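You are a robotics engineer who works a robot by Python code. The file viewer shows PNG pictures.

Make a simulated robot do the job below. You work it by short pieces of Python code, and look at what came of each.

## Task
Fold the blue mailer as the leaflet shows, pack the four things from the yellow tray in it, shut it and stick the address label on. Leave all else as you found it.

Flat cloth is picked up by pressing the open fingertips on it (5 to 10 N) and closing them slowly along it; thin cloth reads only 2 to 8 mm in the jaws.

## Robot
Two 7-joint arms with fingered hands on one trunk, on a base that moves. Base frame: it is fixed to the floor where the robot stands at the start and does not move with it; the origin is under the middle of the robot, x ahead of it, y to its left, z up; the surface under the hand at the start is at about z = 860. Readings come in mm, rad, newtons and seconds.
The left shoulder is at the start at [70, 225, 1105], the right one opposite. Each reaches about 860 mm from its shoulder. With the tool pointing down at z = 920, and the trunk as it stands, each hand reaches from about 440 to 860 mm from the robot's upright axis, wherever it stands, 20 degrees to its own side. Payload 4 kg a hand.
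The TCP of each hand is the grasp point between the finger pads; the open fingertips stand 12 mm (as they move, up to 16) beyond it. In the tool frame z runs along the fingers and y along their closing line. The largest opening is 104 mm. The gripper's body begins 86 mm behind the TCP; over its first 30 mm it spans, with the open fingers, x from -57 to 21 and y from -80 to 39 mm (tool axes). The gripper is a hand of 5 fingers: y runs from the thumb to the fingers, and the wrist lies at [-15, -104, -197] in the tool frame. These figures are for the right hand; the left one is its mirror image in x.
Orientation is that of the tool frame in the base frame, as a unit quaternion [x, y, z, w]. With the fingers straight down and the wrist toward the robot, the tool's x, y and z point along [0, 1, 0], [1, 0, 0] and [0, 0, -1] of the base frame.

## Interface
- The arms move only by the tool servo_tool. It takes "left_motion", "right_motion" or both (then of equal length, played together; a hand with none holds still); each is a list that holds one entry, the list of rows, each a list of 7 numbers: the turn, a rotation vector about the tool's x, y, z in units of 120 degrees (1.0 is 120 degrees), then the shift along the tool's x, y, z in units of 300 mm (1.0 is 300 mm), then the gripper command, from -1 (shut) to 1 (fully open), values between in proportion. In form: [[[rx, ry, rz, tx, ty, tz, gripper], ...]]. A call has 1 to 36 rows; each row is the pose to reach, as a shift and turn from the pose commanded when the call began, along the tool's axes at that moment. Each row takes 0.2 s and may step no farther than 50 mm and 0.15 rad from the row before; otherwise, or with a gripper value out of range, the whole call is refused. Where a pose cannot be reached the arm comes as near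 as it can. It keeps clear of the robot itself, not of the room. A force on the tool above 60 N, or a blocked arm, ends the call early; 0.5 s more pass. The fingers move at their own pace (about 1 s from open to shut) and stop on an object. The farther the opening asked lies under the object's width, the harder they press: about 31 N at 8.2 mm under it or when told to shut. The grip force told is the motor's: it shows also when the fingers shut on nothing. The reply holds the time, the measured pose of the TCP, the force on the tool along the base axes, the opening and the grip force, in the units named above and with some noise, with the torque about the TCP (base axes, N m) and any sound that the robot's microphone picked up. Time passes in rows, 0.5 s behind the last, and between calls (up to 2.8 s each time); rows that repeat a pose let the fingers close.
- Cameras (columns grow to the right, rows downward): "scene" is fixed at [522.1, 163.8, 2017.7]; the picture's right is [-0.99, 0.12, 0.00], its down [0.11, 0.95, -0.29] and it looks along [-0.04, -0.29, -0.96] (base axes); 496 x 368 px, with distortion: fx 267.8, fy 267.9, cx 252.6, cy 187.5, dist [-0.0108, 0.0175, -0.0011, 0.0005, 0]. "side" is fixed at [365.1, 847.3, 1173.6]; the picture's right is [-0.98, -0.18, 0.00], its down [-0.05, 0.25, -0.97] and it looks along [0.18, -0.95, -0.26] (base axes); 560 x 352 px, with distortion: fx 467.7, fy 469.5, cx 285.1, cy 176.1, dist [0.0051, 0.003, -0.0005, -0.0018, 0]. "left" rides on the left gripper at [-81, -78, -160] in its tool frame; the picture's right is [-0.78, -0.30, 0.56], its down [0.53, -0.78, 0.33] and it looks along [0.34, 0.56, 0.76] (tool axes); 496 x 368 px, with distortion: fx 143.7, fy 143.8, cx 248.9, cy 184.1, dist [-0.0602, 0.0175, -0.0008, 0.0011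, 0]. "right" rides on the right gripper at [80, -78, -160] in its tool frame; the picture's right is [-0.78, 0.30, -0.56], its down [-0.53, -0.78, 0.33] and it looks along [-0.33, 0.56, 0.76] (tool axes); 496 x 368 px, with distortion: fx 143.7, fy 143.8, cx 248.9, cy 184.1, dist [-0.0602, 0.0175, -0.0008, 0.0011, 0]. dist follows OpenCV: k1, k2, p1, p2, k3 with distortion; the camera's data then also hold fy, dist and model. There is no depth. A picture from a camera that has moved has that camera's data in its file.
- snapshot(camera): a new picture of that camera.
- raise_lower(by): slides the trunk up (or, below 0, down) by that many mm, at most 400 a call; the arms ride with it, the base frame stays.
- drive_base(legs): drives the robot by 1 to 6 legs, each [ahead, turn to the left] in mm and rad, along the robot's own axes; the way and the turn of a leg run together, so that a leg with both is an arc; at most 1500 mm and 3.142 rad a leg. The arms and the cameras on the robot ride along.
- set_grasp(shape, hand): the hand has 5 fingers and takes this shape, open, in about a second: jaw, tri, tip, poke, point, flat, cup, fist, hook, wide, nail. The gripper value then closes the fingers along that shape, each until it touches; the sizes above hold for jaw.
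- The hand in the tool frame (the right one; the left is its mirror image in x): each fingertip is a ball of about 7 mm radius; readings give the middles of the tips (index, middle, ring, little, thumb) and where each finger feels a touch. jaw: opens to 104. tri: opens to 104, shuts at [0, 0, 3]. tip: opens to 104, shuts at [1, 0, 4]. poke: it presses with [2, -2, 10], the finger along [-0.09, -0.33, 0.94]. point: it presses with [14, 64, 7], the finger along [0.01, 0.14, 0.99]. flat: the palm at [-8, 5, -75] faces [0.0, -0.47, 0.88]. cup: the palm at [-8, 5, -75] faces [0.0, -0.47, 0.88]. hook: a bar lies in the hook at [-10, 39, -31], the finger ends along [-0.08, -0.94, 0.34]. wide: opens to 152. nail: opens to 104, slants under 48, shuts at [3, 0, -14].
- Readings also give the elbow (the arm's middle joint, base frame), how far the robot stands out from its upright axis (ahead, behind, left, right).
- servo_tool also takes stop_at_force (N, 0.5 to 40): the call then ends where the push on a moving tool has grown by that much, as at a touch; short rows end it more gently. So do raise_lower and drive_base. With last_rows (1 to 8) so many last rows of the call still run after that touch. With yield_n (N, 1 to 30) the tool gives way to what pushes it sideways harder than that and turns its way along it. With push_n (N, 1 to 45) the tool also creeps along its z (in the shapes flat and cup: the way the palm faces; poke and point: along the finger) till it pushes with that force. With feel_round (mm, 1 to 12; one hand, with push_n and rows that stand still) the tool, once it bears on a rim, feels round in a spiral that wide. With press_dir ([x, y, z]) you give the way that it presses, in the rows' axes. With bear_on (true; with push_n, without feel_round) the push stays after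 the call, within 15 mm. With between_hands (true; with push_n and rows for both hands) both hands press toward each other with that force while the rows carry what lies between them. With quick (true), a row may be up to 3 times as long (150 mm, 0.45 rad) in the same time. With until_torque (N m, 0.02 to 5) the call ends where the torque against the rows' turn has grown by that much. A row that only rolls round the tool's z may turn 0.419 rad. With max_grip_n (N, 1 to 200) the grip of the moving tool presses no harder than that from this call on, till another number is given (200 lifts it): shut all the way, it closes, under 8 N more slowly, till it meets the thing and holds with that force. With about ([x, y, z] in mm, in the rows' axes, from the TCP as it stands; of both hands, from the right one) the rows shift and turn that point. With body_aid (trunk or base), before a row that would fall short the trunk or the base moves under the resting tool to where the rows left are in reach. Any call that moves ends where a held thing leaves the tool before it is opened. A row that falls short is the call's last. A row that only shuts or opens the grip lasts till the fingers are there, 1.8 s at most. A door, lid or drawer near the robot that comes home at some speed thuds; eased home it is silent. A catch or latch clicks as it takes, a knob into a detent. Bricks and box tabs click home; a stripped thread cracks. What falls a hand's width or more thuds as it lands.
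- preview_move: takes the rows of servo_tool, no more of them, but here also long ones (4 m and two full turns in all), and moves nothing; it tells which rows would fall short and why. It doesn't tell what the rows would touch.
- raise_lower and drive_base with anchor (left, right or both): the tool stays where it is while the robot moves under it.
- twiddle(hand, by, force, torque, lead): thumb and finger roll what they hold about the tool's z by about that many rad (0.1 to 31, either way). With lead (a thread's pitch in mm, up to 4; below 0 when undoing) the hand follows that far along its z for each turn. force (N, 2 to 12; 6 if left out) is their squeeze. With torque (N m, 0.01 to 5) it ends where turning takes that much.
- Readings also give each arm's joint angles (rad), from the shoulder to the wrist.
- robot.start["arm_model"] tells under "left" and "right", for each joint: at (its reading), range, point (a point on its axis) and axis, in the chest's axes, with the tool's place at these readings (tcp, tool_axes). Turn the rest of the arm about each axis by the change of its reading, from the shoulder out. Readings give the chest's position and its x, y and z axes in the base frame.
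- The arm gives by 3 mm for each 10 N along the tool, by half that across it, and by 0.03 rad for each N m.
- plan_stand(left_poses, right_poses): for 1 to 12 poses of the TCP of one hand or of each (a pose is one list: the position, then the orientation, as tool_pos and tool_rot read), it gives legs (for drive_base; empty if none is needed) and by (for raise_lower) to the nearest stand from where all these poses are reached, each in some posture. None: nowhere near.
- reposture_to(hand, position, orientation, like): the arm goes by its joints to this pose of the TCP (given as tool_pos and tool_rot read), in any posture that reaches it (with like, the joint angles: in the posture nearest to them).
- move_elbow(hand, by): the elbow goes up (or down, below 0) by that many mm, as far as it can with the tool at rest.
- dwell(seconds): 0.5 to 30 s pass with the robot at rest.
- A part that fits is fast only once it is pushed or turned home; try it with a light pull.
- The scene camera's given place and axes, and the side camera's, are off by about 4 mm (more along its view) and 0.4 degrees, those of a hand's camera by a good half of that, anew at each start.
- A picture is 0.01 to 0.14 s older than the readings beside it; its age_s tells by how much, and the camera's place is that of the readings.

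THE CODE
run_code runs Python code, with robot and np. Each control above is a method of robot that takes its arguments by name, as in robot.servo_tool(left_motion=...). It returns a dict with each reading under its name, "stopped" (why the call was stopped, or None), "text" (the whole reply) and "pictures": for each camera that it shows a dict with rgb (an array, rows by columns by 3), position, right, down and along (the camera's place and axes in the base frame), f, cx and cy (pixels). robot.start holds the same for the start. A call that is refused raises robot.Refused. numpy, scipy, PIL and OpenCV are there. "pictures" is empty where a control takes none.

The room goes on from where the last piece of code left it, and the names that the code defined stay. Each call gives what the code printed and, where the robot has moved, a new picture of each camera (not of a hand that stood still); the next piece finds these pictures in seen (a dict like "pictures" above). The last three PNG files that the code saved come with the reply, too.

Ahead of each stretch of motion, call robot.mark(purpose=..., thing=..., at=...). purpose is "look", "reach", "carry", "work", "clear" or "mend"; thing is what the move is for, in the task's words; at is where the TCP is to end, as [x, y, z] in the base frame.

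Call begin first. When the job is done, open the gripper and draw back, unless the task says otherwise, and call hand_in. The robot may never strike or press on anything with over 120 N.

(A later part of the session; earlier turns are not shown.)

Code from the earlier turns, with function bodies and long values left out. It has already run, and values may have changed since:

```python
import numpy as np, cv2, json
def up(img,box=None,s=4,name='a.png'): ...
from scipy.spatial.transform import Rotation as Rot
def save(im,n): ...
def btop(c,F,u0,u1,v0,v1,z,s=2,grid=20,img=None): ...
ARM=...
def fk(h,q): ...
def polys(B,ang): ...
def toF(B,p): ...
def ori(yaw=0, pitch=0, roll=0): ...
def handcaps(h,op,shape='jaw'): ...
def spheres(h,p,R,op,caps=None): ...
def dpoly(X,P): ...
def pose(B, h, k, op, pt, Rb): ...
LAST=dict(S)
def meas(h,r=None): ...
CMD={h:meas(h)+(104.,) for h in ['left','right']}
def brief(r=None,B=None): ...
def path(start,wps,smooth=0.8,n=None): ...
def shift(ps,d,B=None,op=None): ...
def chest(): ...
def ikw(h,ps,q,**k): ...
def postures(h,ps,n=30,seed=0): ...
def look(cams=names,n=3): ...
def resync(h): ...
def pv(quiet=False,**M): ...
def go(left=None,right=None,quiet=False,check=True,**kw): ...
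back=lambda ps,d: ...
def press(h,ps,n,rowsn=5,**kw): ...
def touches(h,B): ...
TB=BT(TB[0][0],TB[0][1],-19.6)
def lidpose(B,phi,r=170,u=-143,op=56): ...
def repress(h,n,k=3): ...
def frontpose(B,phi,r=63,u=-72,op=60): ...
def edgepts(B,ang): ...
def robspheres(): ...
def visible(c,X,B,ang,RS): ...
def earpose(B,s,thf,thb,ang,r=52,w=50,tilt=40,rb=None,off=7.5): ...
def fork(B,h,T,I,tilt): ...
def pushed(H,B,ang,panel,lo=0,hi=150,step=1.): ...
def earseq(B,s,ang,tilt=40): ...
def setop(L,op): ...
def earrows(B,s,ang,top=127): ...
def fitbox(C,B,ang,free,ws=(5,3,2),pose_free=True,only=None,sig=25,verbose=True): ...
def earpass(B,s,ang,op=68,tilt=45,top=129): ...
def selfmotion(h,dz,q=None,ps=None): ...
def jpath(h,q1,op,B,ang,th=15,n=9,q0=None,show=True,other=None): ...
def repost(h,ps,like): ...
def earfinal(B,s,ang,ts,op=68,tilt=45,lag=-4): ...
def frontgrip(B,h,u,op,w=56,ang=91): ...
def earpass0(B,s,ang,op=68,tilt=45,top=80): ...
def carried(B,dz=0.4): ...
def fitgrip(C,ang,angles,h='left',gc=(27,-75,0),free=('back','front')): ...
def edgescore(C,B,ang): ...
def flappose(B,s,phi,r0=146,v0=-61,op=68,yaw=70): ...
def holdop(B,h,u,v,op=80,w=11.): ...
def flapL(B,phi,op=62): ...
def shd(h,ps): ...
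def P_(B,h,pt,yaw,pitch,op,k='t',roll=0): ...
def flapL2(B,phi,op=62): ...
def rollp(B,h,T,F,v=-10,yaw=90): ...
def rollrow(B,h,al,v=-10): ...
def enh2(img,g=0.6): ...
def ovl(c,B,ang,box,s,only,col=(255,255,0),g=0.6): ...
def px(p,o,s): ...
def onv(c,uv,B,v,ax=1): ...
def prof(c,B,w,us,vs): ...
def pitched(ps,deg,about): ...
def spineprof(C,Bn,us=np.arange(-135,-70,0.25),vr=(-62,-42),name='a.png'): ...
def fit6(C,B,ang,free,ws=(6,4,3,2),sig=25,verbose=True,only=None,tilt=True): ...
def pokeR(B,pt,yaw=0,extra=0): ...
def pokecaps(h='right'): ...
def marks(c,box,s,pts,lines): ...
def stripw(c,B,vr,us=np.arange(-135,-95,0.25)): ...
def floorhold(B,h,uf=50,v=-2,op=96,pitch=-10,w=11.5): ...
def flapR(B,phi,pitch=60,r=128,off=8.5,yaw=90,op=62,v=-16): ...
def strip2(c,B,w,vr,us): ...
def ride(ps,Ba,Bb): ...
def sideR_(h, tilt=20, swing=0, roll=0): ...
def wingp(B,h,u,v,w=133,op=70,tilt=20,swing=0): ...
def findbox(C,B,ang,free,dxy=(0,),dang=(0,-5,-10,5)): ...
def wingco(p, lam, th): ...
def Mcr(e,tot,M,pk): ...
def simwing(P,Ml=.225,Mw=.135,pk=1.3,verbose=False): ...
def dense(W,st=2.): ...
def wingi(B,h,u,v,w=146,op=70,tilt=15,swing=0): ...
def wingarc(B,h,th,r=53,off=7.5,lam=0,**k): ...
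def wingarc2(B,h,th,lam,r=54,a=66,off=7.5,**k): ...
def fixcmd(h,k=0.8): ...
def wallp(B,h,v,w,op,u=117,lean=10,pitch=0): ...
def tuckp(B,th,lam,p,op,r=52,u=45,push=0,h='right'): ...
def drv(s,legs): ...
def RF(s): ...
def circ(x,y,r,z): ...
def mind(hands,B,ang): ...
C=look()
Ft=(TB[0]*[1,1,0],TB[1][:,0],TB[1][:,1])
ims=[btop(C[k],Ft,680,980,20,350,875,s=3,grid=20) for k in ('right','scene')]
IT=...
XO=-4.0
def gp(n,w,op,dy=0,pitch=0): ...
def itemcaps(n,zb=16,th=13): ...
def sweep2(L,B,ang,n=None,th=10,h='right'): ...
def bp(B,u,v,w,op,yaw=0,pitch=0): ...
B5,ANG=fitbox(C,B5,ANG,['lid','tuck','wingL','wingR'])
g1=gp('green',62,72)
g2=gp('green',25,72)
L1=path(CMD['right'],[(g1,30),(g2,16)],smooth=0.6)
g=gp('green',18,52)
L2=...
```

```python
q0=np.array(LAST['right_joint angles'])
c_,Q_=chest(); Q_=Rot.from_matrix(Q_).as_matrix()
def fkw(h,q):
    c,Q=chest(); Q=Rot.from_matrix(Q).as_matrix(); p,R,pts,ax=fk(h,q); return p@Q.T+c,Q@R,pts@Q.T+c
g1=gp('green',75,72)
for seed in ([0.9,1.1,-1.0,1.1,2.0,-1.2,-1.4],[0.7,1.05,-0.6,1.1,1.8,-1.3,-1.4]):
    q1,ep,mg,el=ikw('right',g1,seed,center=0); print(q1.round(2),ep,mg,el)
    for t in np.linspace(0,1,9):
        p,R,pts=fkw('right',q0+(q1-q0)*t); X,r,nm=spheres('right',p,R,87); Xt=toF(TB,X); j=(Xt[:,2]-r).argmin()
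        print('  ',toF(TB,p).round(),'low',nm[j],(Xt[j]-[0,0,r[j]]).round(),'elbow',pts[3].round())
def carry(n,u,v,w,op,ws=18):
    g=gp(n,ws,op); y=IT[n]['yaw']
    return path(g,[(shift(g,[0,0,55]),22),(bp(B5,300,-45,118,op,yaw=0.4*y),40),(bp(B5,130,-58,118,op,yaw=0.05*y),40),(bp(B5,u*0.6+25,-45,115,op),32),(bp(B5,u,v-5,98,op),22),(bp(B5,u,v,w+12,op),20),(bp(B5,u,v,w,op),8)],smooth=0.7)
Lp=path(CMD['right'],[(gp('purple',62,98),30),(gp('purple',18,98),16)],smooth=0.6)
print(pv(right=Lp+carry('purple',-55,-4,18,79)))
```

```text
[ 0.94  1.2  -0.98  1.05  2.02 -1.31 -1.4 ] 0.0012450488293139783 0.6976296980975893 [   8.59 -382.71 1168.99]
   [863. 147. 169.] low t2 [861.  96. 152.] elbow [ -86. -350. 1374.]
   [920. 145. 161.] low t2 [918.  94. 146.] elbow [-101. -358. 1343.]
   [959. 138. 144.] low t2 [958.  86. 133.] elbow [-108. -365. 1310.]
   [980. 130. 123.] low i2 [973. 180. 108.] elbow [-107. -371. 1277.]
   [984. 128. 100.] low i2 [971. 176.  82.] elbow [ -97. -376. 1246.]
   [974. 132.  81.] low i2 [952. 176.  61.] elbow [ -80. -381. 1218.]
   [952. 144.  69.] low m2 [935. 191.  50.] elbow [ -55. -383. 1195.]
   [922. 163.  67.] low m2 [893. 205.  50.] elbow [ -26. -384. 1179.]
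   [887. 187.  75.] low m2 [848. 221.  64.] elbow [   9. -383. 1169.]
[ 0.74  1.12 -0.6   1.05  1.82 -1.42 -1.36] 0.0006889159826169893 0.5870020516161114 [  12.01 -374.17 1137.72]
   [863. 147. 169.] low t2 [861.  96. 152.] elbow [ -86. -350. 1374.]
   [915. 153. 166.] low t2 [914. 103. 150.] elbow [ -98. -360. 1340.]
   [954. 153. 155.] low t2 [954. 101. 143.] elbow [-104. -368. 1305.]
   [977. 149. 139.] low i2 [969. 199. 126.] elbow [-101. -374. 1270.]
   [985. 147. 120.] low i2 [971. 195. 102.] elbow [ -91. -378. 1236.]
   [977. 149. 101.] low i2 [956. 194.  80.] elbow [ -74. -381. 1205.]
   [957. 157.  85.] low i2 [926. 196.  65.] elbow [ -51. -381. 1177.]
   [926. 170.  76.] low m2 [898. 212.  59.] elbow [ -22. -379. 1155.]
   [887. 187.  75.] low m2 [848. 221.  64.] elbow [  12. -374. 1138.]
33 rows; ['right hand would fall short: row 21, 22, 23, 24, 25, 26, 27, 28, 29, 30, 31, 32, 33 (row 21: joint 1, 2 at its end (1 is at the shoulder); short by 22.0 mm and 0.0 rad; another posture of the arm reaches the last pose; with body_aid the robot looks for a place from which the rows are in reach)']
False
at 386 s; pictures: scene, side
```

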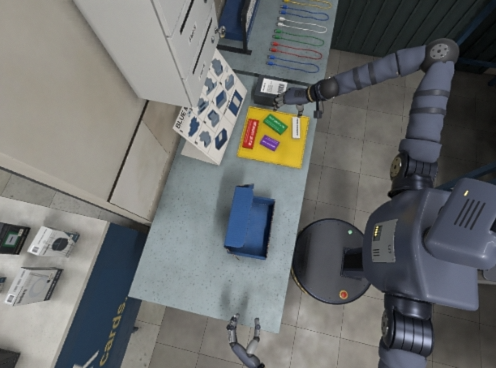

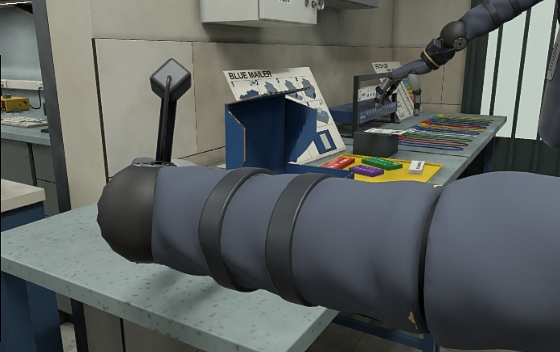

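```python
p1=gp('purple',95,87)
for seed in ([0.9,1.0,-0.9,1.6,1.0,-1.0,0.6],[0.6,0.9,-0.4,1.6,0.8,-1.2,0.5]):
    q1,ep,mg,el=ikw('right',p1,seed,center=0); print(q1.round(2),ep,mg,el)
    for t in np.linspace(0,1,9):
        p,R,pts=fkw('right',q0+(q1-q0)*t); X,r,nm=spheres('right',p,R,87); Xt=toF(TB,X); j=(Xt[:,2]-r).argmin()
        print('  ',toF(TB,p).round(),'low',nm[j],(Xt[j]-[0,0,r[j]]).round(),'elbow',pts[3].round())
```

```text
[ 0.77  1.27 -0.9   1.91  0.8  -1.15  1.01] 2.1386642721780408e-05 0.6047999165294757 [ -21.65 -381.94 1167.19]
   [863. 147. 169.] low t2 [861.  96. 152.] elbow [ -86. -350. 1374.]
   [872. 142. 155.] low t2 [867.  91. 139.] elbow [ -99. -358. 1345.]
   [874. 140. 139.] low t2 [866.  90. 124.] elbow [-106. -364. 1315.]
   [870. 143. 124.] low t2 [859.  92. 110.] elbow [-107. -370. 1285.]
   [861. 148. 110.] low t2 [848.  98.  98.] elbow [-101. -375. 1256.]
   [846. 157. 100.] low t2 [832. 108.  89.] elbow [ -89. -379. 1229.]
   [828. 169.  93.] low m2 [853. 215.  82.] elbow [ -71. -381. 1204.]
   [806. 184.  91.] low m2 [832. 228.  80.] elbow [ -49. -382. 1183.]
   [783. 199.  95.] low m2 [809. 244.  84.] elbow [ -22. -382. 1167.]
[ 0.39  1.06 -0.35  1.91  0.69 -1.34  0.81] 8.672237490544799e-06 0.6047197761999297 [ -19.52 -355.55 1092.22]
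   [863. 147. 169.] low t2 [861.  96. 152.] elbow [ -86. -350. 1374.]
   [862. 149. 153.] low t2 [859.  99. 137.] elbow [ -94. -362. 1338.]
   [858. 154. 139.] low t2 [853. 103. 123.] elbow [ -97. -370. 1301.]
   [852. 160. 126.] low t2 [845. 110. 111.] elbow [ -96. -376. 1263.]
   [843. 168. 115.] low t2 [835. 117. 101.] elbow [ -89. -378. 1225.]
   [832. 176. 107.] low t2 [822. 126.  94.] elbow [ -78. -378. 1189.]
   [818. 184. 100.] low t2 [806. 134.  88.] elbow [ -63. -374. 1154.]
   [802. 192.  96.] low t2 [788. 143.  85.] elbow [ -43. -366. 1121.]
   [783. 199.  95.] low m2 [809. 244.  84.] elbow [ -20. -356. 1092.]
at 386 s; pictures: none, as the robot has not moved
```

```python
q1,ep,mg,el=ikw('right',p1,[0.62,1.15,-0.65,1.9,0.75,-1.25,0.9],center=0); print(q1.round(2),el)
robot.mark(purpose='reach',thing='purple box in the tray',at=gp('purple',18,98)[0].tolist())
repost('right',(p1[0],p1[1],87),q1); brief(); fixcmd('right',0.8)
Lp=path(CMD['right'],[(gp('purple',55,100),22),(gp('purple',25,100),16)],smooth=0.5)
print(pv(right=Lp+carry('purple',-55,-4,18,79)))
C=look()
ims=[btop(C[k],Ft,700,960,120,350,875,s=3,grid=20) for k in ('right',)]
save(np.concatenate(ims,1),'a.png')
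```

```text
[ 0.57  1.21 -0.64  1.91  0.76 -1.22  0.94] [ -22.96 -374.21 1138.87]
t 388.3 stopped: None
  left pos [ 559.9  326.8 1025.4] err [0.1 0.2 0. ] 0.2deg F [-0.9, 0.1, 0.3] T [0.02, -0.02, 0.02] w 50.3 gf 0.1 q [-0.2   1.11  0.07  1.7   2.46 -0.81 -0.07]
  right pos [ 376.4 -381.7  955.1] err [ 0.4 -0.4  0.1] 0.1deg F [0.3, -0.7, 0.0] T [0.03, -0.01, -0.01] w 87.3 gf 0.1 q [ 0.54  1.19 -0.61  1.9   0.76 -1.23  0.92]
29 rows; ['every row is in reach']
True
at 388 s; pictures: scene, right, side, a.png
```

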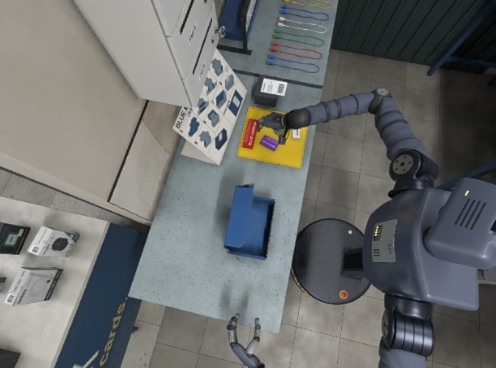

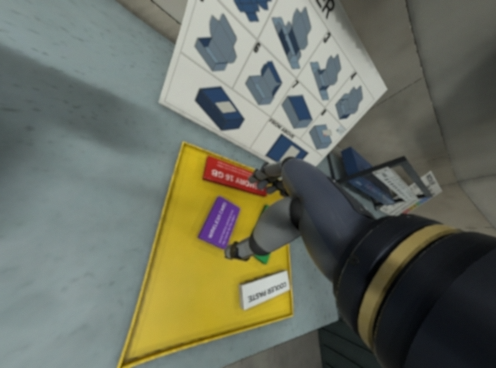

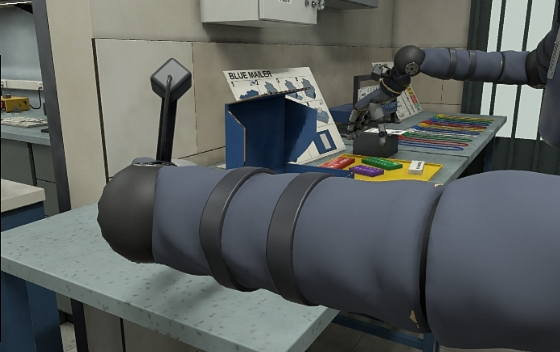

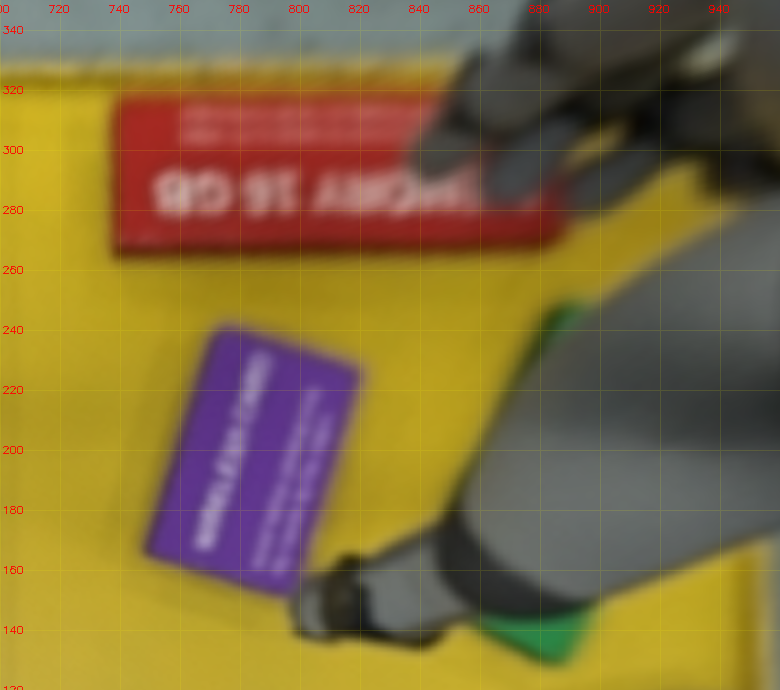

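```python
IT['purple']['c']=(786,197); IT['red']['c']=(813,294.8)
Lp=path(CMD['right'],[(gp('purple',55,98),22),(gp('purple',21,98),16)],smooth=0.5)
go(right=Lp,quiet=True,max_grip_n=12)
r=go(right=[gp('purple',w,98) for w in np.arange(19,9,-2.0)],stop_at_force=3)
print(toF(TB,meas('right')[0]),LAST['right_fingertips']); touches('right',TB)
```

```text
t 391.4 stopped: stopped in row 5 (right hand): the force on the tool changed by as much as was asked; the commanded pose now lies on the row's line, as far along as the tool got
  left pos [ 560.1  327.  1025.2] err [ 0.3  0.4 -0.2] 0.2deg F [-0.2, 0.1, 1.1] T [-0.02, -0.01, 0.04] w 50.3 gf 0.0 q [-0.2   1.11  0.07  1.7   2.46 -0.81 -0.07]
  right pos [ 376.3 -379.9  874.4] err [0. 0. 0.] 0.0deg F [-0.5, 0.6, 0.3] T [-0.01, -0.03, -0.02] w 96.2 gf 0.1 q [ 0.42  1.12 -0.66  1.8   0.6  -1.08  0.97]
  > right_touch: [-, [-6.8, 59.7, 12.5], -, -, -]
  > right joints allow a turn about the tool's z of: [2.443, -3.316]
  > stopped in row 5 (right hand): the force on the tool changed by as much as was asked; the commanded pose now lies on the row's line, as far along as the tool got
[781.34 199.03  14.4 ] [[6.2, 55.7, 4.2], [-10.2, 55.9, 4.5], [-28.0, 56.1, 0.9], [-42.9, 55.4, -17.4], [0.4, -56.9, 1.7]]
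right touch in box: [None, [806.2, 253.7, 2.1], None, None, None]
right tips in box: [[792.6, 253.9, 10.3], [808.3, 249.1, 10.1], [825.3, 243.8, 13.8], [839.1, 238.5, 32.1], [763.4, 145.0, 12.5]]
at 391 s; pictures: scene, right, side
```

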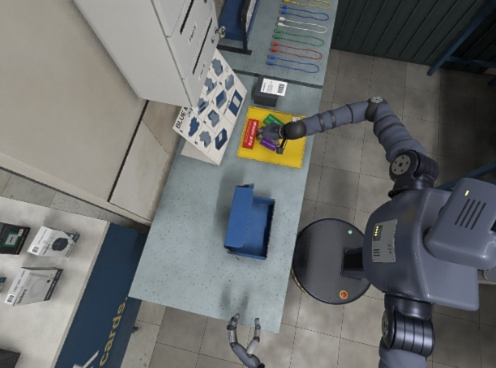

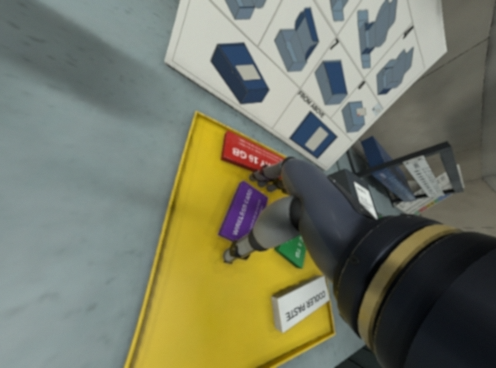

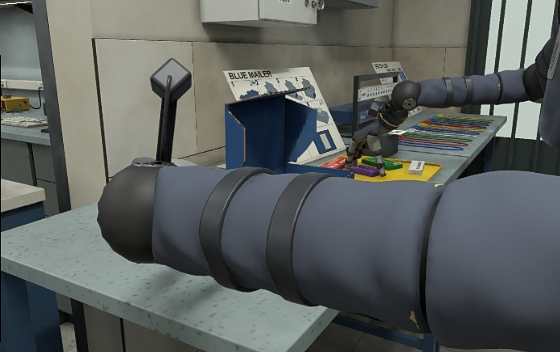

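```python
c=CMD['right']; g=(c[0],c[1],62)
go(right=[g,g,g],quiet=True,max_grip_n=12); print(LAST['right_gripper_width'],LAST['right_grasp_force'],LAST['right_force']); touches('right',TB)
if LAST['right_gripper_width']>70:
    robot.mark(purpose='carry',thing='purple box into the mailer',at=bp(B5,-55,-4,15,62)[0].tolist())
    go(right=path(g,[(shift(g,[0,0,45]),15)],smooth=0.5)); touches('right',TB)
    C=look(); up(C['right']['rgb'],(180,140,320,300),5,'a.png'); up(C['side']['rgb'],(310,95,450,190),7,'b.png')
```

```text
73.8 11.6 [-0.2, 0.3, 1.1]
right touch in box: [[788.4, 239.0, 10.0], [803.8, 235.9, 8.9], [819.3, 229.1, 15.0], None, [769.2, 162.3, 11.7]]
right tips in box: [[789.6, 244.3, 10.4], [806.4, 239.6, 10.7], [821.1, 235.3, 14.3], [833.2, 222.2, 25.1], [768.1, 157.1, 11.2]]
t 394.0 stopped: None
  left pos [ 560.2  326.9 1025.3] err [ 0.4  0.3 -0.1] 0.2deg F [-0.2, -0.3, -0.3] T [-0.02, -0.01, 0.02] w 50.3 gf 0.1 q [-0.2   1.11  0.07  1.7   2.46 -0.81 -0.07]
  right pos [ 375.3 -379.8  920.4] err [-1.   0.1  1. ] 0.1deg F [-0.7, 0.2, -0.4] T [0.03, 0.0, -0.01] w 73.9 gf 11.9 q [ 0.47  1.17 -0.62  1.87  0.69 -1.16  0.95]
  > right_touch: [[5.8, 39.9, 4.4], [-11.0, 39.7, 4.2], [-26.2, 40.5, 0.1], -, [-0.5, -38.4, 3.7]]
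  > right joints allow a turn about the tool's z of: [2.269, -3.491]
right touch in box: [[788.4, 237.8, 56.0], [804.3, 232.4, 56.3], [819.0, 228.5, 60.4], None, [770.2, 161.4, 56.7]]
right tips in box: [[789.9, 243.1, 56.3], [806.6, 238.4, 56.6], [821.3, 234.1, 60.2], [833.4, 221.0, 71.0], [768.4, 155.9, 57.1]]
at 394 s; pictures: scene, right, side, a.png, b.png
```

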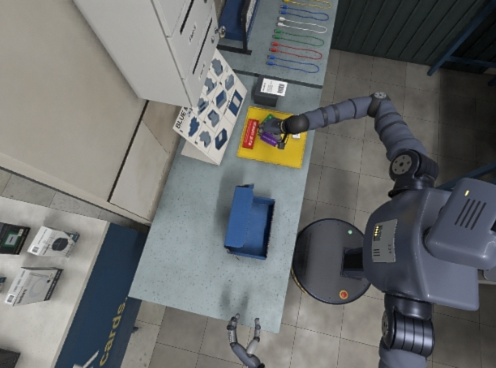

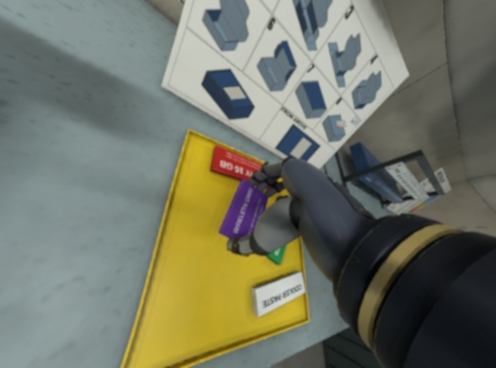

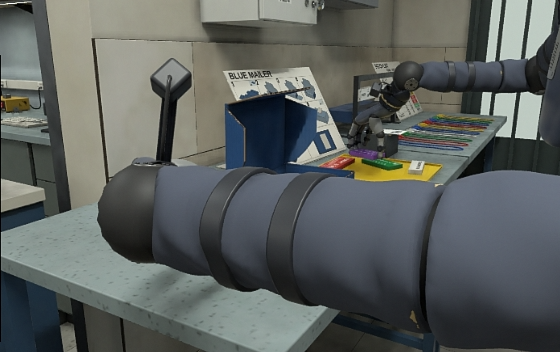

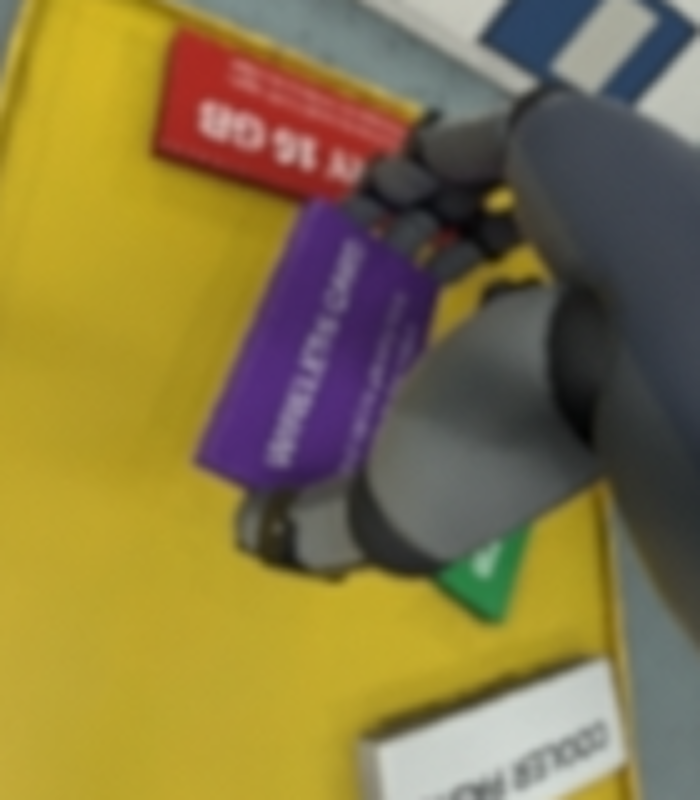

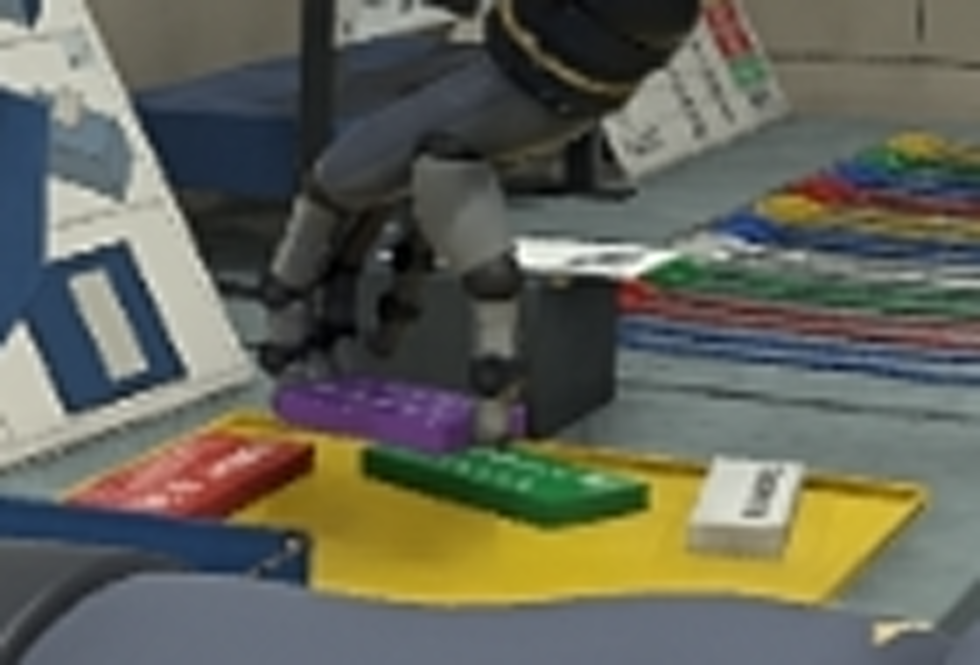

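```python
def carry2(n,u,v,w,op,wt=116):
    g=CMD['right']; y=IT[n]['yaw']
    return path(g,[(bp(B5,310,-35,wt-5,op,yaw=0.5*y),36),(bp(B5,135,-62,wt,op,yaw=0.08*y),40),(bp(B5,u*0.6+18,-48,wt,op),34),(bp(B5,u,v-5,98,op),22),(bp(B5,u,v,w+12,op),20),(bp(B5,u,v,w,op),8)],smooth=0.7)
Lc=carry2('purple',-55,-4,16,62)
sweep2(setop(Lc,76),B5,ANG,'purple',14); print(len(Lc),[round(shd('right',p)) for p in Lc])
if pv(right=Lc):
    r=go(right=Lc); touches('right',B5)
```

```text
8 [120. -60. 116.] ['m0-wingR 13']
22 [404, 387, 369, 352, 338, 327, 320, 317, 321, 332, 346, 362, 381, 401, 421, 438, 448, 454, 460, 466, 469, 470]
22 rows; ['every row is in reach']
t 398.9 stopped: None
  left pos [ 560.3  327.  1025.1] err [ 0.5  0.4 -0.3] 0.2deg F [0.3, -0.3, -0.1] T [0.01, 0.01, 0.0] w 50.3 gf 0.0 q [-0.2   1.11  0.07  1.7   2.46 -0.81 -0.07]
  right pos [518.3  62.3 876.3] err [-0.6  0.3  0.3] 0.2deg F [-0.2, 0.6, -0.8] T [0.0, 0.02, 0.02] w 75.3 gf 12.0 q [ 0.84  0.14 -1.24  1.63  0.24 -1.54  1.2 ]
  > right_touch: [[6.1, 40.2, 4.1], [-11.3, 40.0, 3.8], [-28.0, 40.1, 0.3], -, [0.5, -39.4, 2.8]]
  > right joints allow a turn about the tool's z of: [1.571, -2.793]
right touch in box: [[-65.2, 35.6, 12.3], [-47.8, 35.4, 12.6], [-31.1, 35.4, 16.0], None, [-59.7, -44.0, 13.4]]
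right tips in box: [[-65.1, 40.8, 12.3], [-47.7, 41.5, 12.5], [-31.6, 40.8, 16.3], [-17.6, 35.3, 28.5], [-58.8, -48.8, 12.9]]
at 399 s; pictures: scene, right, side
```

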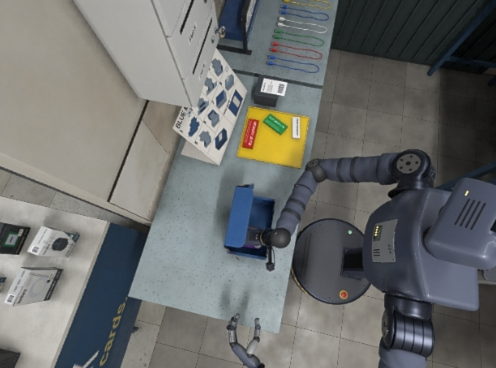

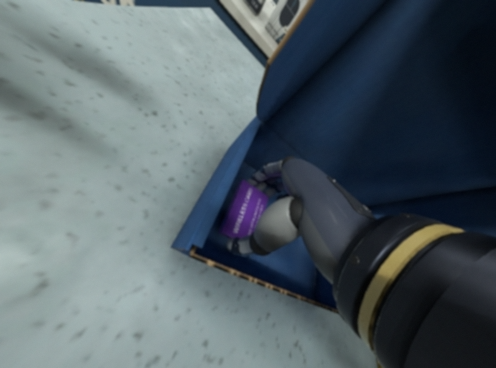

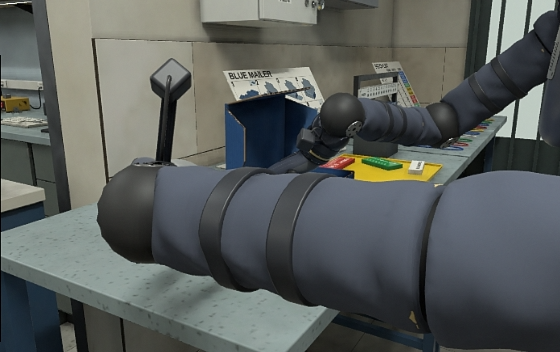

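```python
def leave(n2,u,v,w,opo,op2,wpre=21,dy=0):
    a=bp(B5,u,v,w,CMD['right'][2]); b=bp(B5,u,v,w,opo); y=IT[n2]['yaw']
    P1=path(b,[(bp(B5,u,v-4,92,opo),22),(bp(B5,u*0.6+18,-52,110,op2),26),(bp(B5,135,-68,110,op2,yaw=0.08*y),38),(bp(B5,300,-45,102,op2,yaw=0.55*y),40),(gp(n2,60,op2,dy),36),(gp(n2,wpre,op2,dy),15)],smooth=0.7)
    return [a,b,b],P1
a,P1=leave('green',-55,-4,14.8,88,70)
sweep2(P1,B5,ANG,None,14); print(len(P1),[round(shd('right',p)) for p in P1])
if pv(right=a+P1):
    go(right=a,quiet=True); print(LAST['right_gripper_width'],LAST['right_force'],LAST.get('right_touch'))
    robot.mark(purpose='reach',thing='green box in the tray',at=gp('green',14,70)[0].tolist())
    r=go(right=P1)
    C=look(); save(btop(C['right'],Ft,780,980,60,300,875,s=3,grid=20),'a.png'); touches('right',TB)
```

```text
0 [-59.  -4.  24.] ['t2-front 12', 'm1-back 14']
1 [-59.  -5.  42.] ['t2-front 11']
2 [-59.  -7.  63.] ['t2-front 10']
3 [-57. -10.  83.] ['t2-front 8']
4 [-48. -20.  96.] ['t2-front 10']
25 [467, 460, 453, 445, 428, 405, 380, 358, 338, 323, 314, 317, 330, 352, 379, 407, 435, 464, 495, 527, 557, 577, 583, 586, 588]
28 rows; ['every row is in reach']
87.5 [0.9, 0.0, -1.0] None
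t 405.5 stopped: None
  left pos [ 560.2  326.8 1025.2] err [ 0.4  0.2 -0.2] 0.2deg F [0.3, -0.3, -0.3] T [0.0, -0.01, 0.02] w 50.3 gf 0.0 q [-0.2   1.12  0.08  1.7   2.47 -0.81 -0.07]
  right pos [ 328.4 -476.4  879.7] err [-1.5 -0.7 -1.3] 0.5deg F [0.3, 0.1, -1.3] T [-0.02, -0.02, 0.01] w 71.5 gf 0.0 q [ 0.77  1.11 -0.8   0.95  1.95 -1.3  -1.48]
  > right joints allow a turn about the tool's z of: [0.873, -0.698]
right tips in box: [[848.7, 201.4, 16.0], [856.2, 216.5, 15.7], [863.6, 230.5, 20.2], [870.4, 243.9, 33.3], [926.0, 165.6, 16.3]]
at 406 s; pictures: scene, right, side, a.png
```

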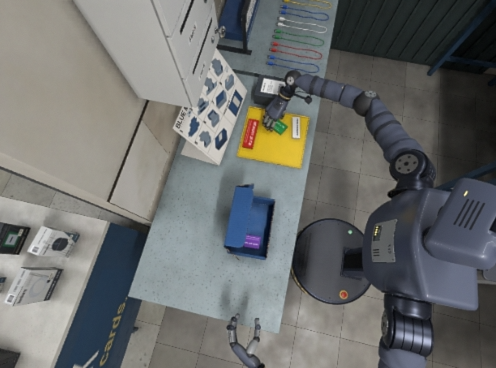

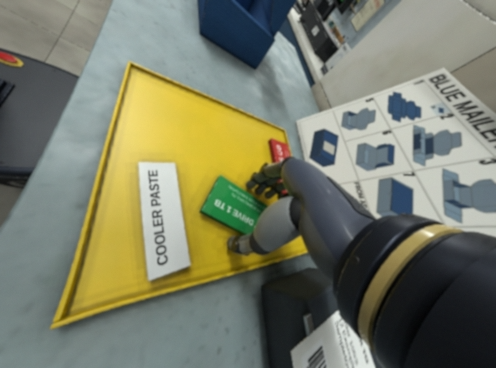

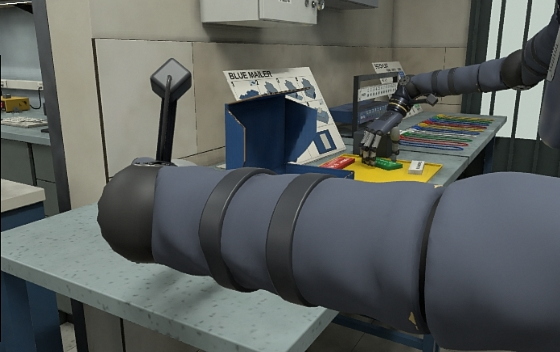

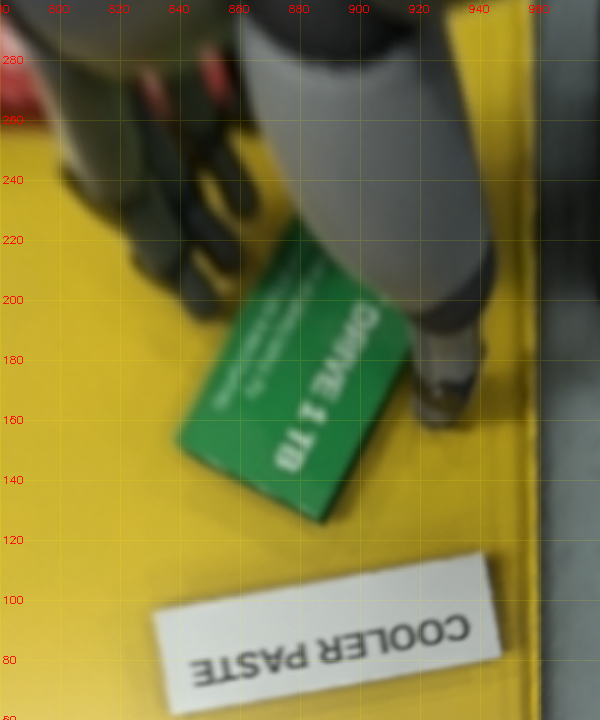

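```python
g=gp('green',15.8,70); g2=(g[0],g[1],36)
go(right=[g,g2,g2,g2],quiet=True,max_grip_n=12); print(toF(TB,meas('right')[0]),LAST['right_gripper_width'],LAST['right_grasp_force'],LAST['right_force']); touches('right',TB)
wg=toF(TB,meas('right')[0])[2]
if LAST['right_gripper_width']>44 and LAST['right_grasp_force']>6:
    robot.mark(purpose='carry',thing='green box into the mailer',at=bp(B5,36,-3,15,36)[0].tolist())
    go(right=path(g2,[(shift(g2,[0,0,45]),15)],smooth=0.5)); touches('right',TB)
    C=look(); up(C['right']['rgb'],(160,140,320,300),5,'a.png'); up(C['side']['rgb'],(310,95,450,190),7,'b.png')
```

```text
[887.99 185.1   15.8 ] 48.0 11.8 [1.2, 0.2, 2.7]
right touch in box: [[862.6, 192.2, 11.1], [870.3, 205.5, 10.0], [879.6, 221.3, 16.0], None, [913.9, 170.1, 10.7]]
right tips in box: [[859.0, 194.0, 11.8], [867.0, 209.1, 12.0], [875.6, 223.5, 15.8], [884.9, 234.7, 28.0], [918.1, 167.4, 12.3]]
t 408.1 stopped: None
  left pos [ 560.2  326.9 1025.2] err [ 0.4  0.3 -0.2] 0.2deg F [-0.1, 0.3, 0.4] T [0.01, -0.01, 0.01] w 50.3 gf 0.1 q [-0.2   1.12  0.08  1.7   2.47 -0.81 -0.07]
  right pos [ 328.1 -476.4  919.4] err [-1.8 -0.7 -1.4] 0.4deg F [0.3, 0.0, 0.0] T [0.0, 0.01, 0.02] w 45.5 gf 11.8 q [ 0.81  1.15 -0.78  1.02  1.93 -1.35 -1.4 ]
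  > right_touch: [[6.2, 25.1, 4.0], [-10.5, 24.4, 3.8], [-27.6, 23.8, 0.2], -, [0.3, -29.9, 3.2]]
  > right joints allow a turn about the tool's z of: [4.363, -0.873]
right touch in box: [[863.4, 192.4, 55.5], [871.9, 206.8, 55.7], [880.5, 221.6, 59.2], None, [914.6, 171.6, 56.1]]
right tips in box: [[859.4, 194.0, 56.2], [867.9, 209.2, 56.1], [876.0, 224.4, 59.4], [886.1, 234.8, 71.4], [919.0, 169.5, 56.0]]
at 408 s; pictures: scene, right, side, a.png, b.png
```

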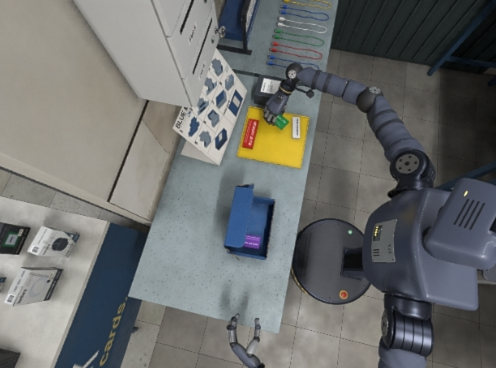

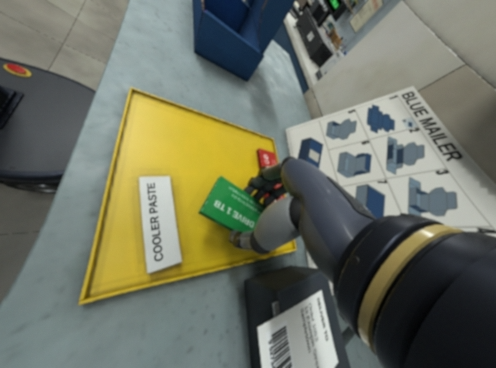

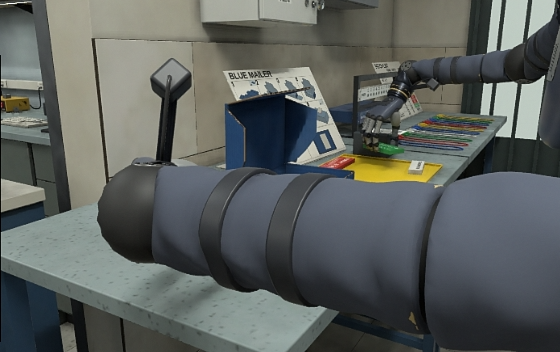

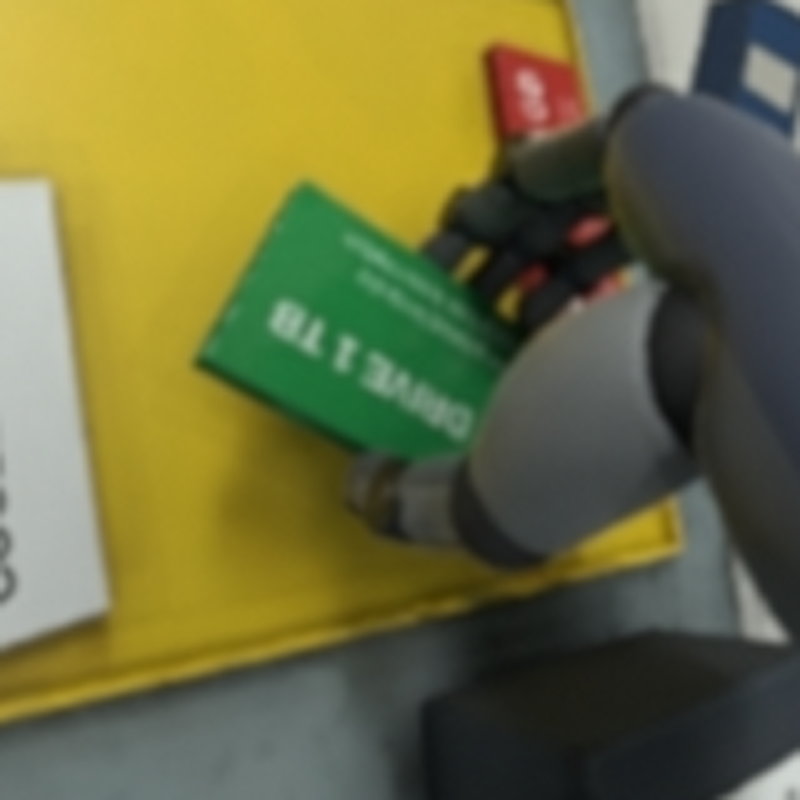

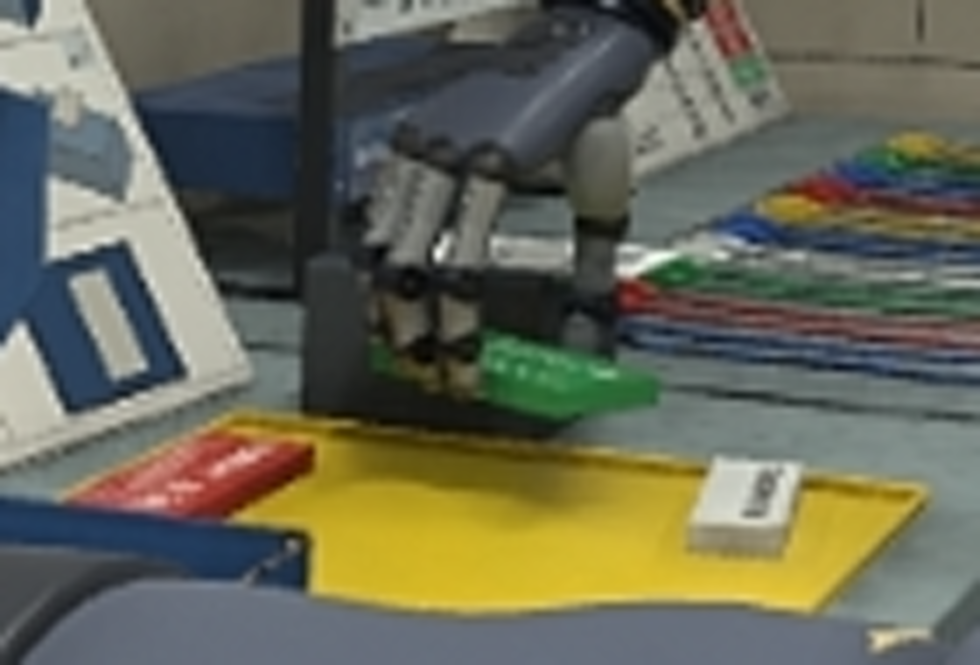

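```python
Lc=carry2('green',36,-1,15.5,36)
sweep2(setop(Lc,48),B5,ANG,'green',14); print(len(Lc),[round(shd('right',p)) for p in Lc])
if pv(right=Lc):
    r=go(right=Lc); touches('right',B5)
```

```text
22 [564, 535, 502, 471, 441, 413, 385, 359, 337, 323, 319, 327, 342, 360, 379, 397, 407, 414, 421, 427, 430, 432]
22 rows; ['every row is in reach']
t 413.0 stopped: None
  left pos [ 560.3  327.  1025.1] err [ 0.5  0.4 -0.3] 0.2deg F [0.0, -0.1, -0.1] T [0.0, -0.01, 0.01] w 50.3 gf 0.1 q [-0.2   1.11  0.07  1.7   2.46 -0.81 -0.07]
  right pos [494.2 -25.5 876.6] err [-1.5  0.6  1.1] 0.4deg F [-0.3, -0.4, 0.4] T [-0.02, -0.01, 0.01] w 46.0 gf 12.1 q [ 0.83  0.4  -1.2   1.8   0.33 -1.47  1.16]
  > right_touch: [[6.5, 24.2, 3.8], [-10.9, 22.9, 3.4], [-27.5, 23.9, 0.4], -, [-0.2, -30.5, 2.7]]
  > right joints allow a turn about the tool's z of: [0.873, -3.665]
right touch in box: [[25.3, 21.5, 12.7], [42.7, 20.3, 13.1], [59.4, 21.3, 16.0], None, [32.1, -33.1, 14.0]]
right tips in box: [[25.1, 26.6, 13.2], [42.5, 26.4, 13.0], [59.5, 27.8, 15.7], [73.8, 22.6, 28.3], [31.9, -37.3, 13.4]]
at 413 s; pictures: scene, right, side
```

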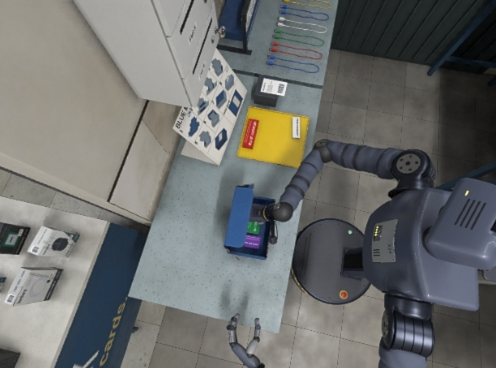

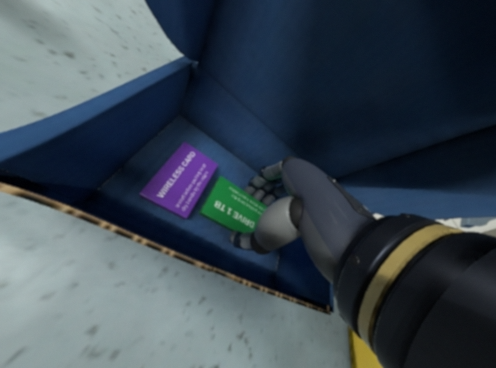

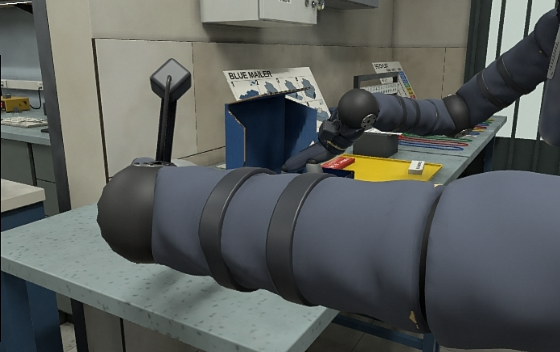

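```python
a,P1=leave('red',36,-1,14.6,64,64,wpre=34,dy=3)
sweep2(P1,B5,ANG,None,14); print(len(P1),[round(shd('right',p)) for p in P1])
if pv(right=a+P1):
    go(right=a,quiet=True); print(LAST['right_gripper_width'],LAST['right_force'],LAST.get('right_touch'))
    robot.mark(purpose='reach',thing='red box in the tray',at=gp('red',15,64,12)[0].tolist())
    r=go(right=P1)
    C=look(); save(np.concatenate([btop(C['right'],Ft,680,900,230,370,z,s=4,grid=10) for z in (875,868)],0),'a.png'); touches('right',TB)
    up(C['side']['rgb'],(300,95,440,190),7,'b.png')
```

```text
21 [427, 419, 411, 402, 385, 363, 341, 324, 313, 312, 318, 329, 347, 374, 405, 436, 469, 499, 517, 523, 525]
24 rows; ['every row is in reach']
65.2 [-0.1, 0.5, 1.0] None
t 419.2 stopped: None
  left pos [ 560.2  326.9 1025.2] err [ 0.4  0.3 -0.2] 0.2deg F [-0.5, 0.6, 1.6] T [0.01, 0.02, 0.01] w 50.3 gf 0.1 q [-0.2   1.11  0.07  1.7   2.46 -0.81 -0.08]
  right pos [ 452.9 -436.1  892.7] err [-1.5  1.  -1.3] 0.4deg F [0.0, -0.4, -0.4] T [0.04, -0.02, 0.05] w 65.1 gf 0.1 q [ 0.8   1.01 -0.88  1.35  1.04 -0.87  0.28]
  > right joints allow a turn about the tool's z of: [2.269, -1.222]
right tips in box: [[802.7, 328.6, 29.0], [819.3, 329.2, 27.9], [835.7, 329.5, 32.1], [849.2, 331.6, 44.3], [808.6, 249.6, 30.0]]
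at 419 s; pictures: scene, right, side, a.png, b.png
```

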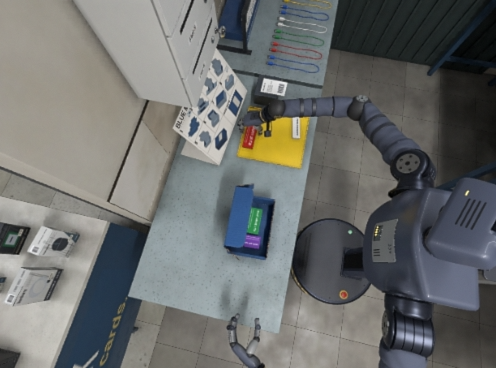

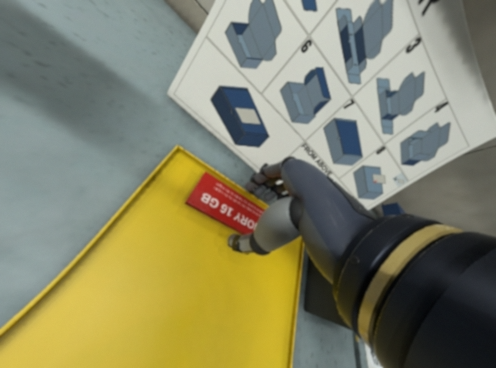

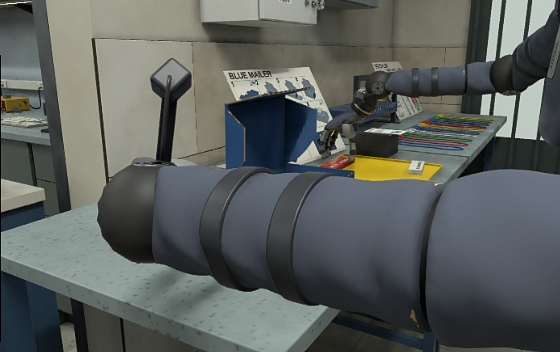

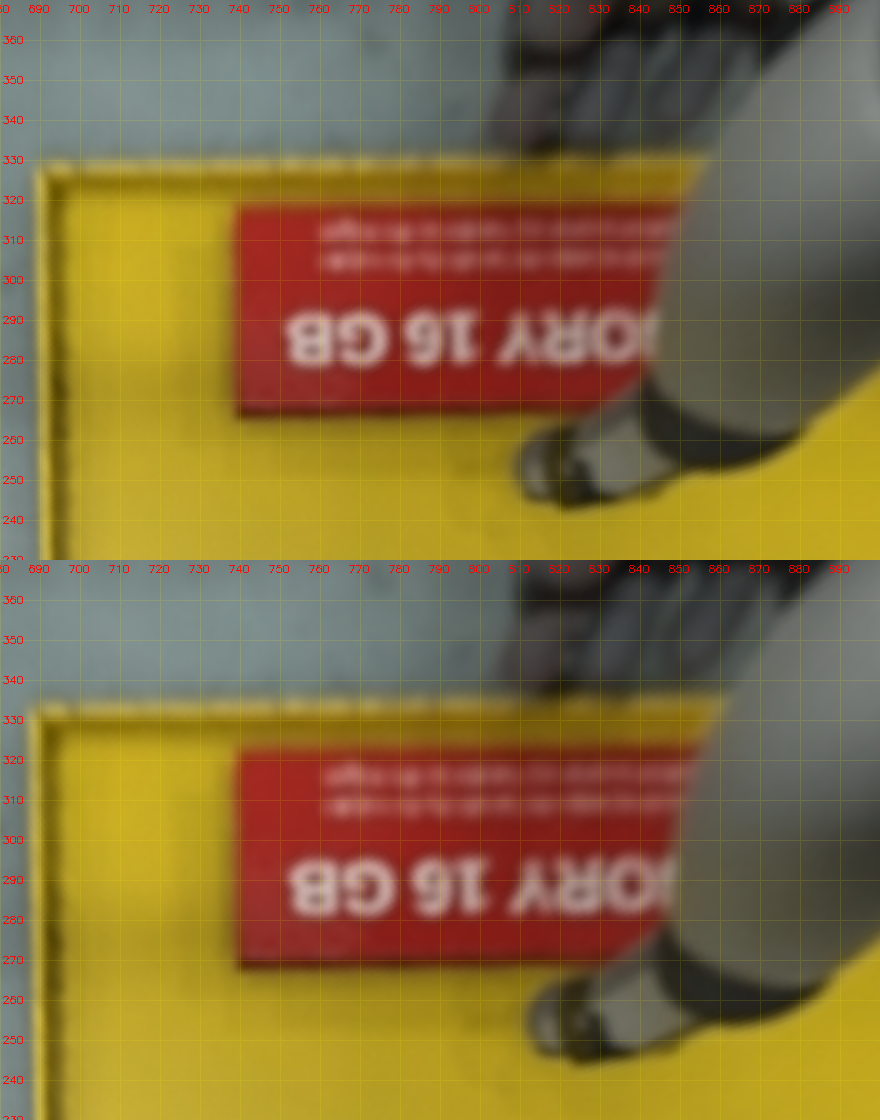

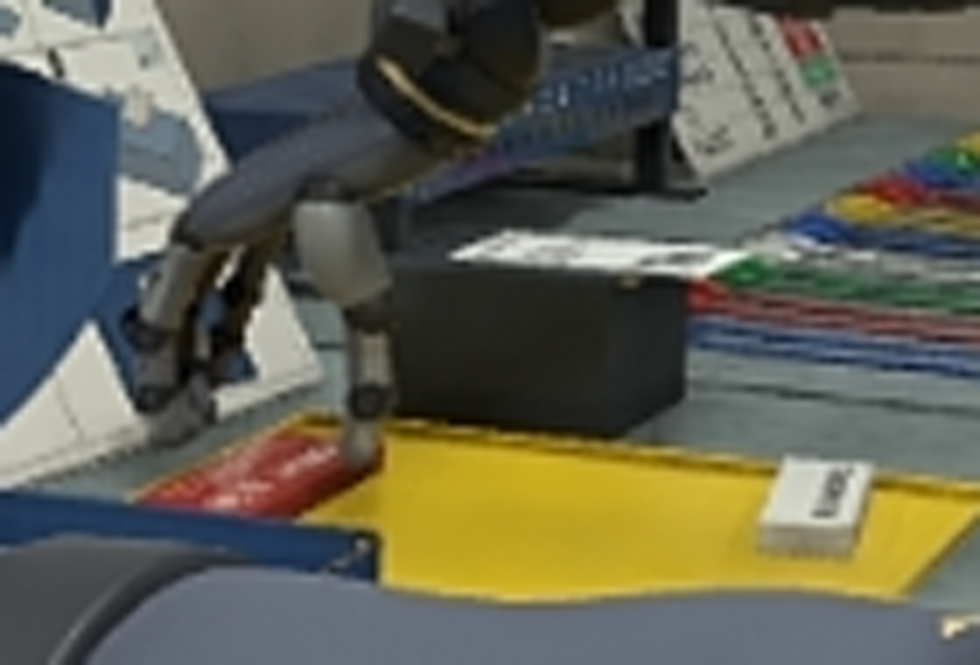

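```python
fixcmd('right',0.9); c=CMD['right']
L=[shift(c,[0,da,dw],TB) for da,dw in [(-1.2,-4.5),(-2.4,-8.3),(-5,-10.5),(-8,-12.8),(-10,-15.3),(-10.5,-17.0)]]
r=go(right=L,quiet=True,stop_at_force=9); print(r['stopped'],toF(TB,meas('right')[0]),LAST['right_force']); touches('right',TB)
if not r['stopped'] and abs(LAST['right_force'][2])<5:
    g=CMD['right']; g2=shift(g,[0,2.5,0],TB,op=34)
    go(right=[g2,g2,g2],quiet=True,max_grip_n=12); print(toF(TB,meas('right')[0]),LAST['right_gripper_width'],LAST['right_grasp_force'],LAST['right_force']); touches('right',TB)
    if LAST['right_gripper_width']>40 and LAST['right_grasp_force']>6:
        robot.mark(purpose='carry',thing='red box into the mailer',at=bp(B5,4,-2,28,34)[0].tolist())
        go(right=path(g2,[(shift(g2,[0,-12,45],TB),15)],smooth=0.5)); touches('right',TB)
C=look(); up(C['right']['rgb'],(160,140,320,300),5,'a.png'); up(C['side']['rgb'],(300,95,440,190),7,'b.png')
```

```text
None [809.1  278.44  16.6 ] [0.8, 0.3, 0.4]
right tips in box: [[803.3, 317.0, 12.9], [819.9, 317.7, 11.9], [836.3, 317.9, 16.1], [849.7, 320.0, 28.4], [809.1, 238.0, 13.9]]
[808.77 282.36  16.7 ] 44.1 11.6 [0.2, -0.3, -0.3]
right touch in box: [[802.7, 308.2, 13.0], [819.2, 306.8, 12.6], [836.0, 305.6, 15.7], None, [809.5, 257.3, 13.9]]
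right tips in box: [[801.8, 312.9, 13.1], [819.8, 312.9, 12.4], [836.3, 312.7, 16.8], [851.1, 309.1, 28.5], [808.3, 252.1, 14.0]]
t 423.1 stopped: None
  left pos [ 560.3  326.8 1025.2] err [ 0.5  0.2 -0.2] 0.2deg F [-0.1, -0.4, 0.5] T [0.03, 0.02, 0.01] w 50.3 gf 0.0 q [-0.2   1.11  0.07  1.7   2.46 -0.81 -0.08]
  right pos [ 433.  -432.2  921.2] err [-1.2 -2.7  0.4] 0.2deg F [-0.5, 0.1, -0.7] T [-0.02, -0.01, 0.02] w 42.3 gf 12.1 q [ 0.79  1.1  -0.85  1.48  1.06 -0.92  0.33]
  > right_touch: [[6.2, 23.9, 4.1], [-10.6, 21.9, 4.3], [-28.2, 23.1, 1.9], -, [-0.2, -26.2, 2.4]]
  > right joints allow a turn about the tool's z of: [2.443, -1.396]
right touch in box: [[805.1, 293.8, 57.1], [821.9, 292.0, 56.9], [839.5, 293.4, 59.2], None, [812.1, 243.8, 58.8]]
right tips in box: [[805.5, 298.6, 57.2], [822.7, 299.0, 57.3], [839.2, 299.2, 60.6], [853.4, 296.1, 72.7], [810.6, 239.5, 57.1]]
at 423 s; pictures: scene, right, side, a.png, b.png
```

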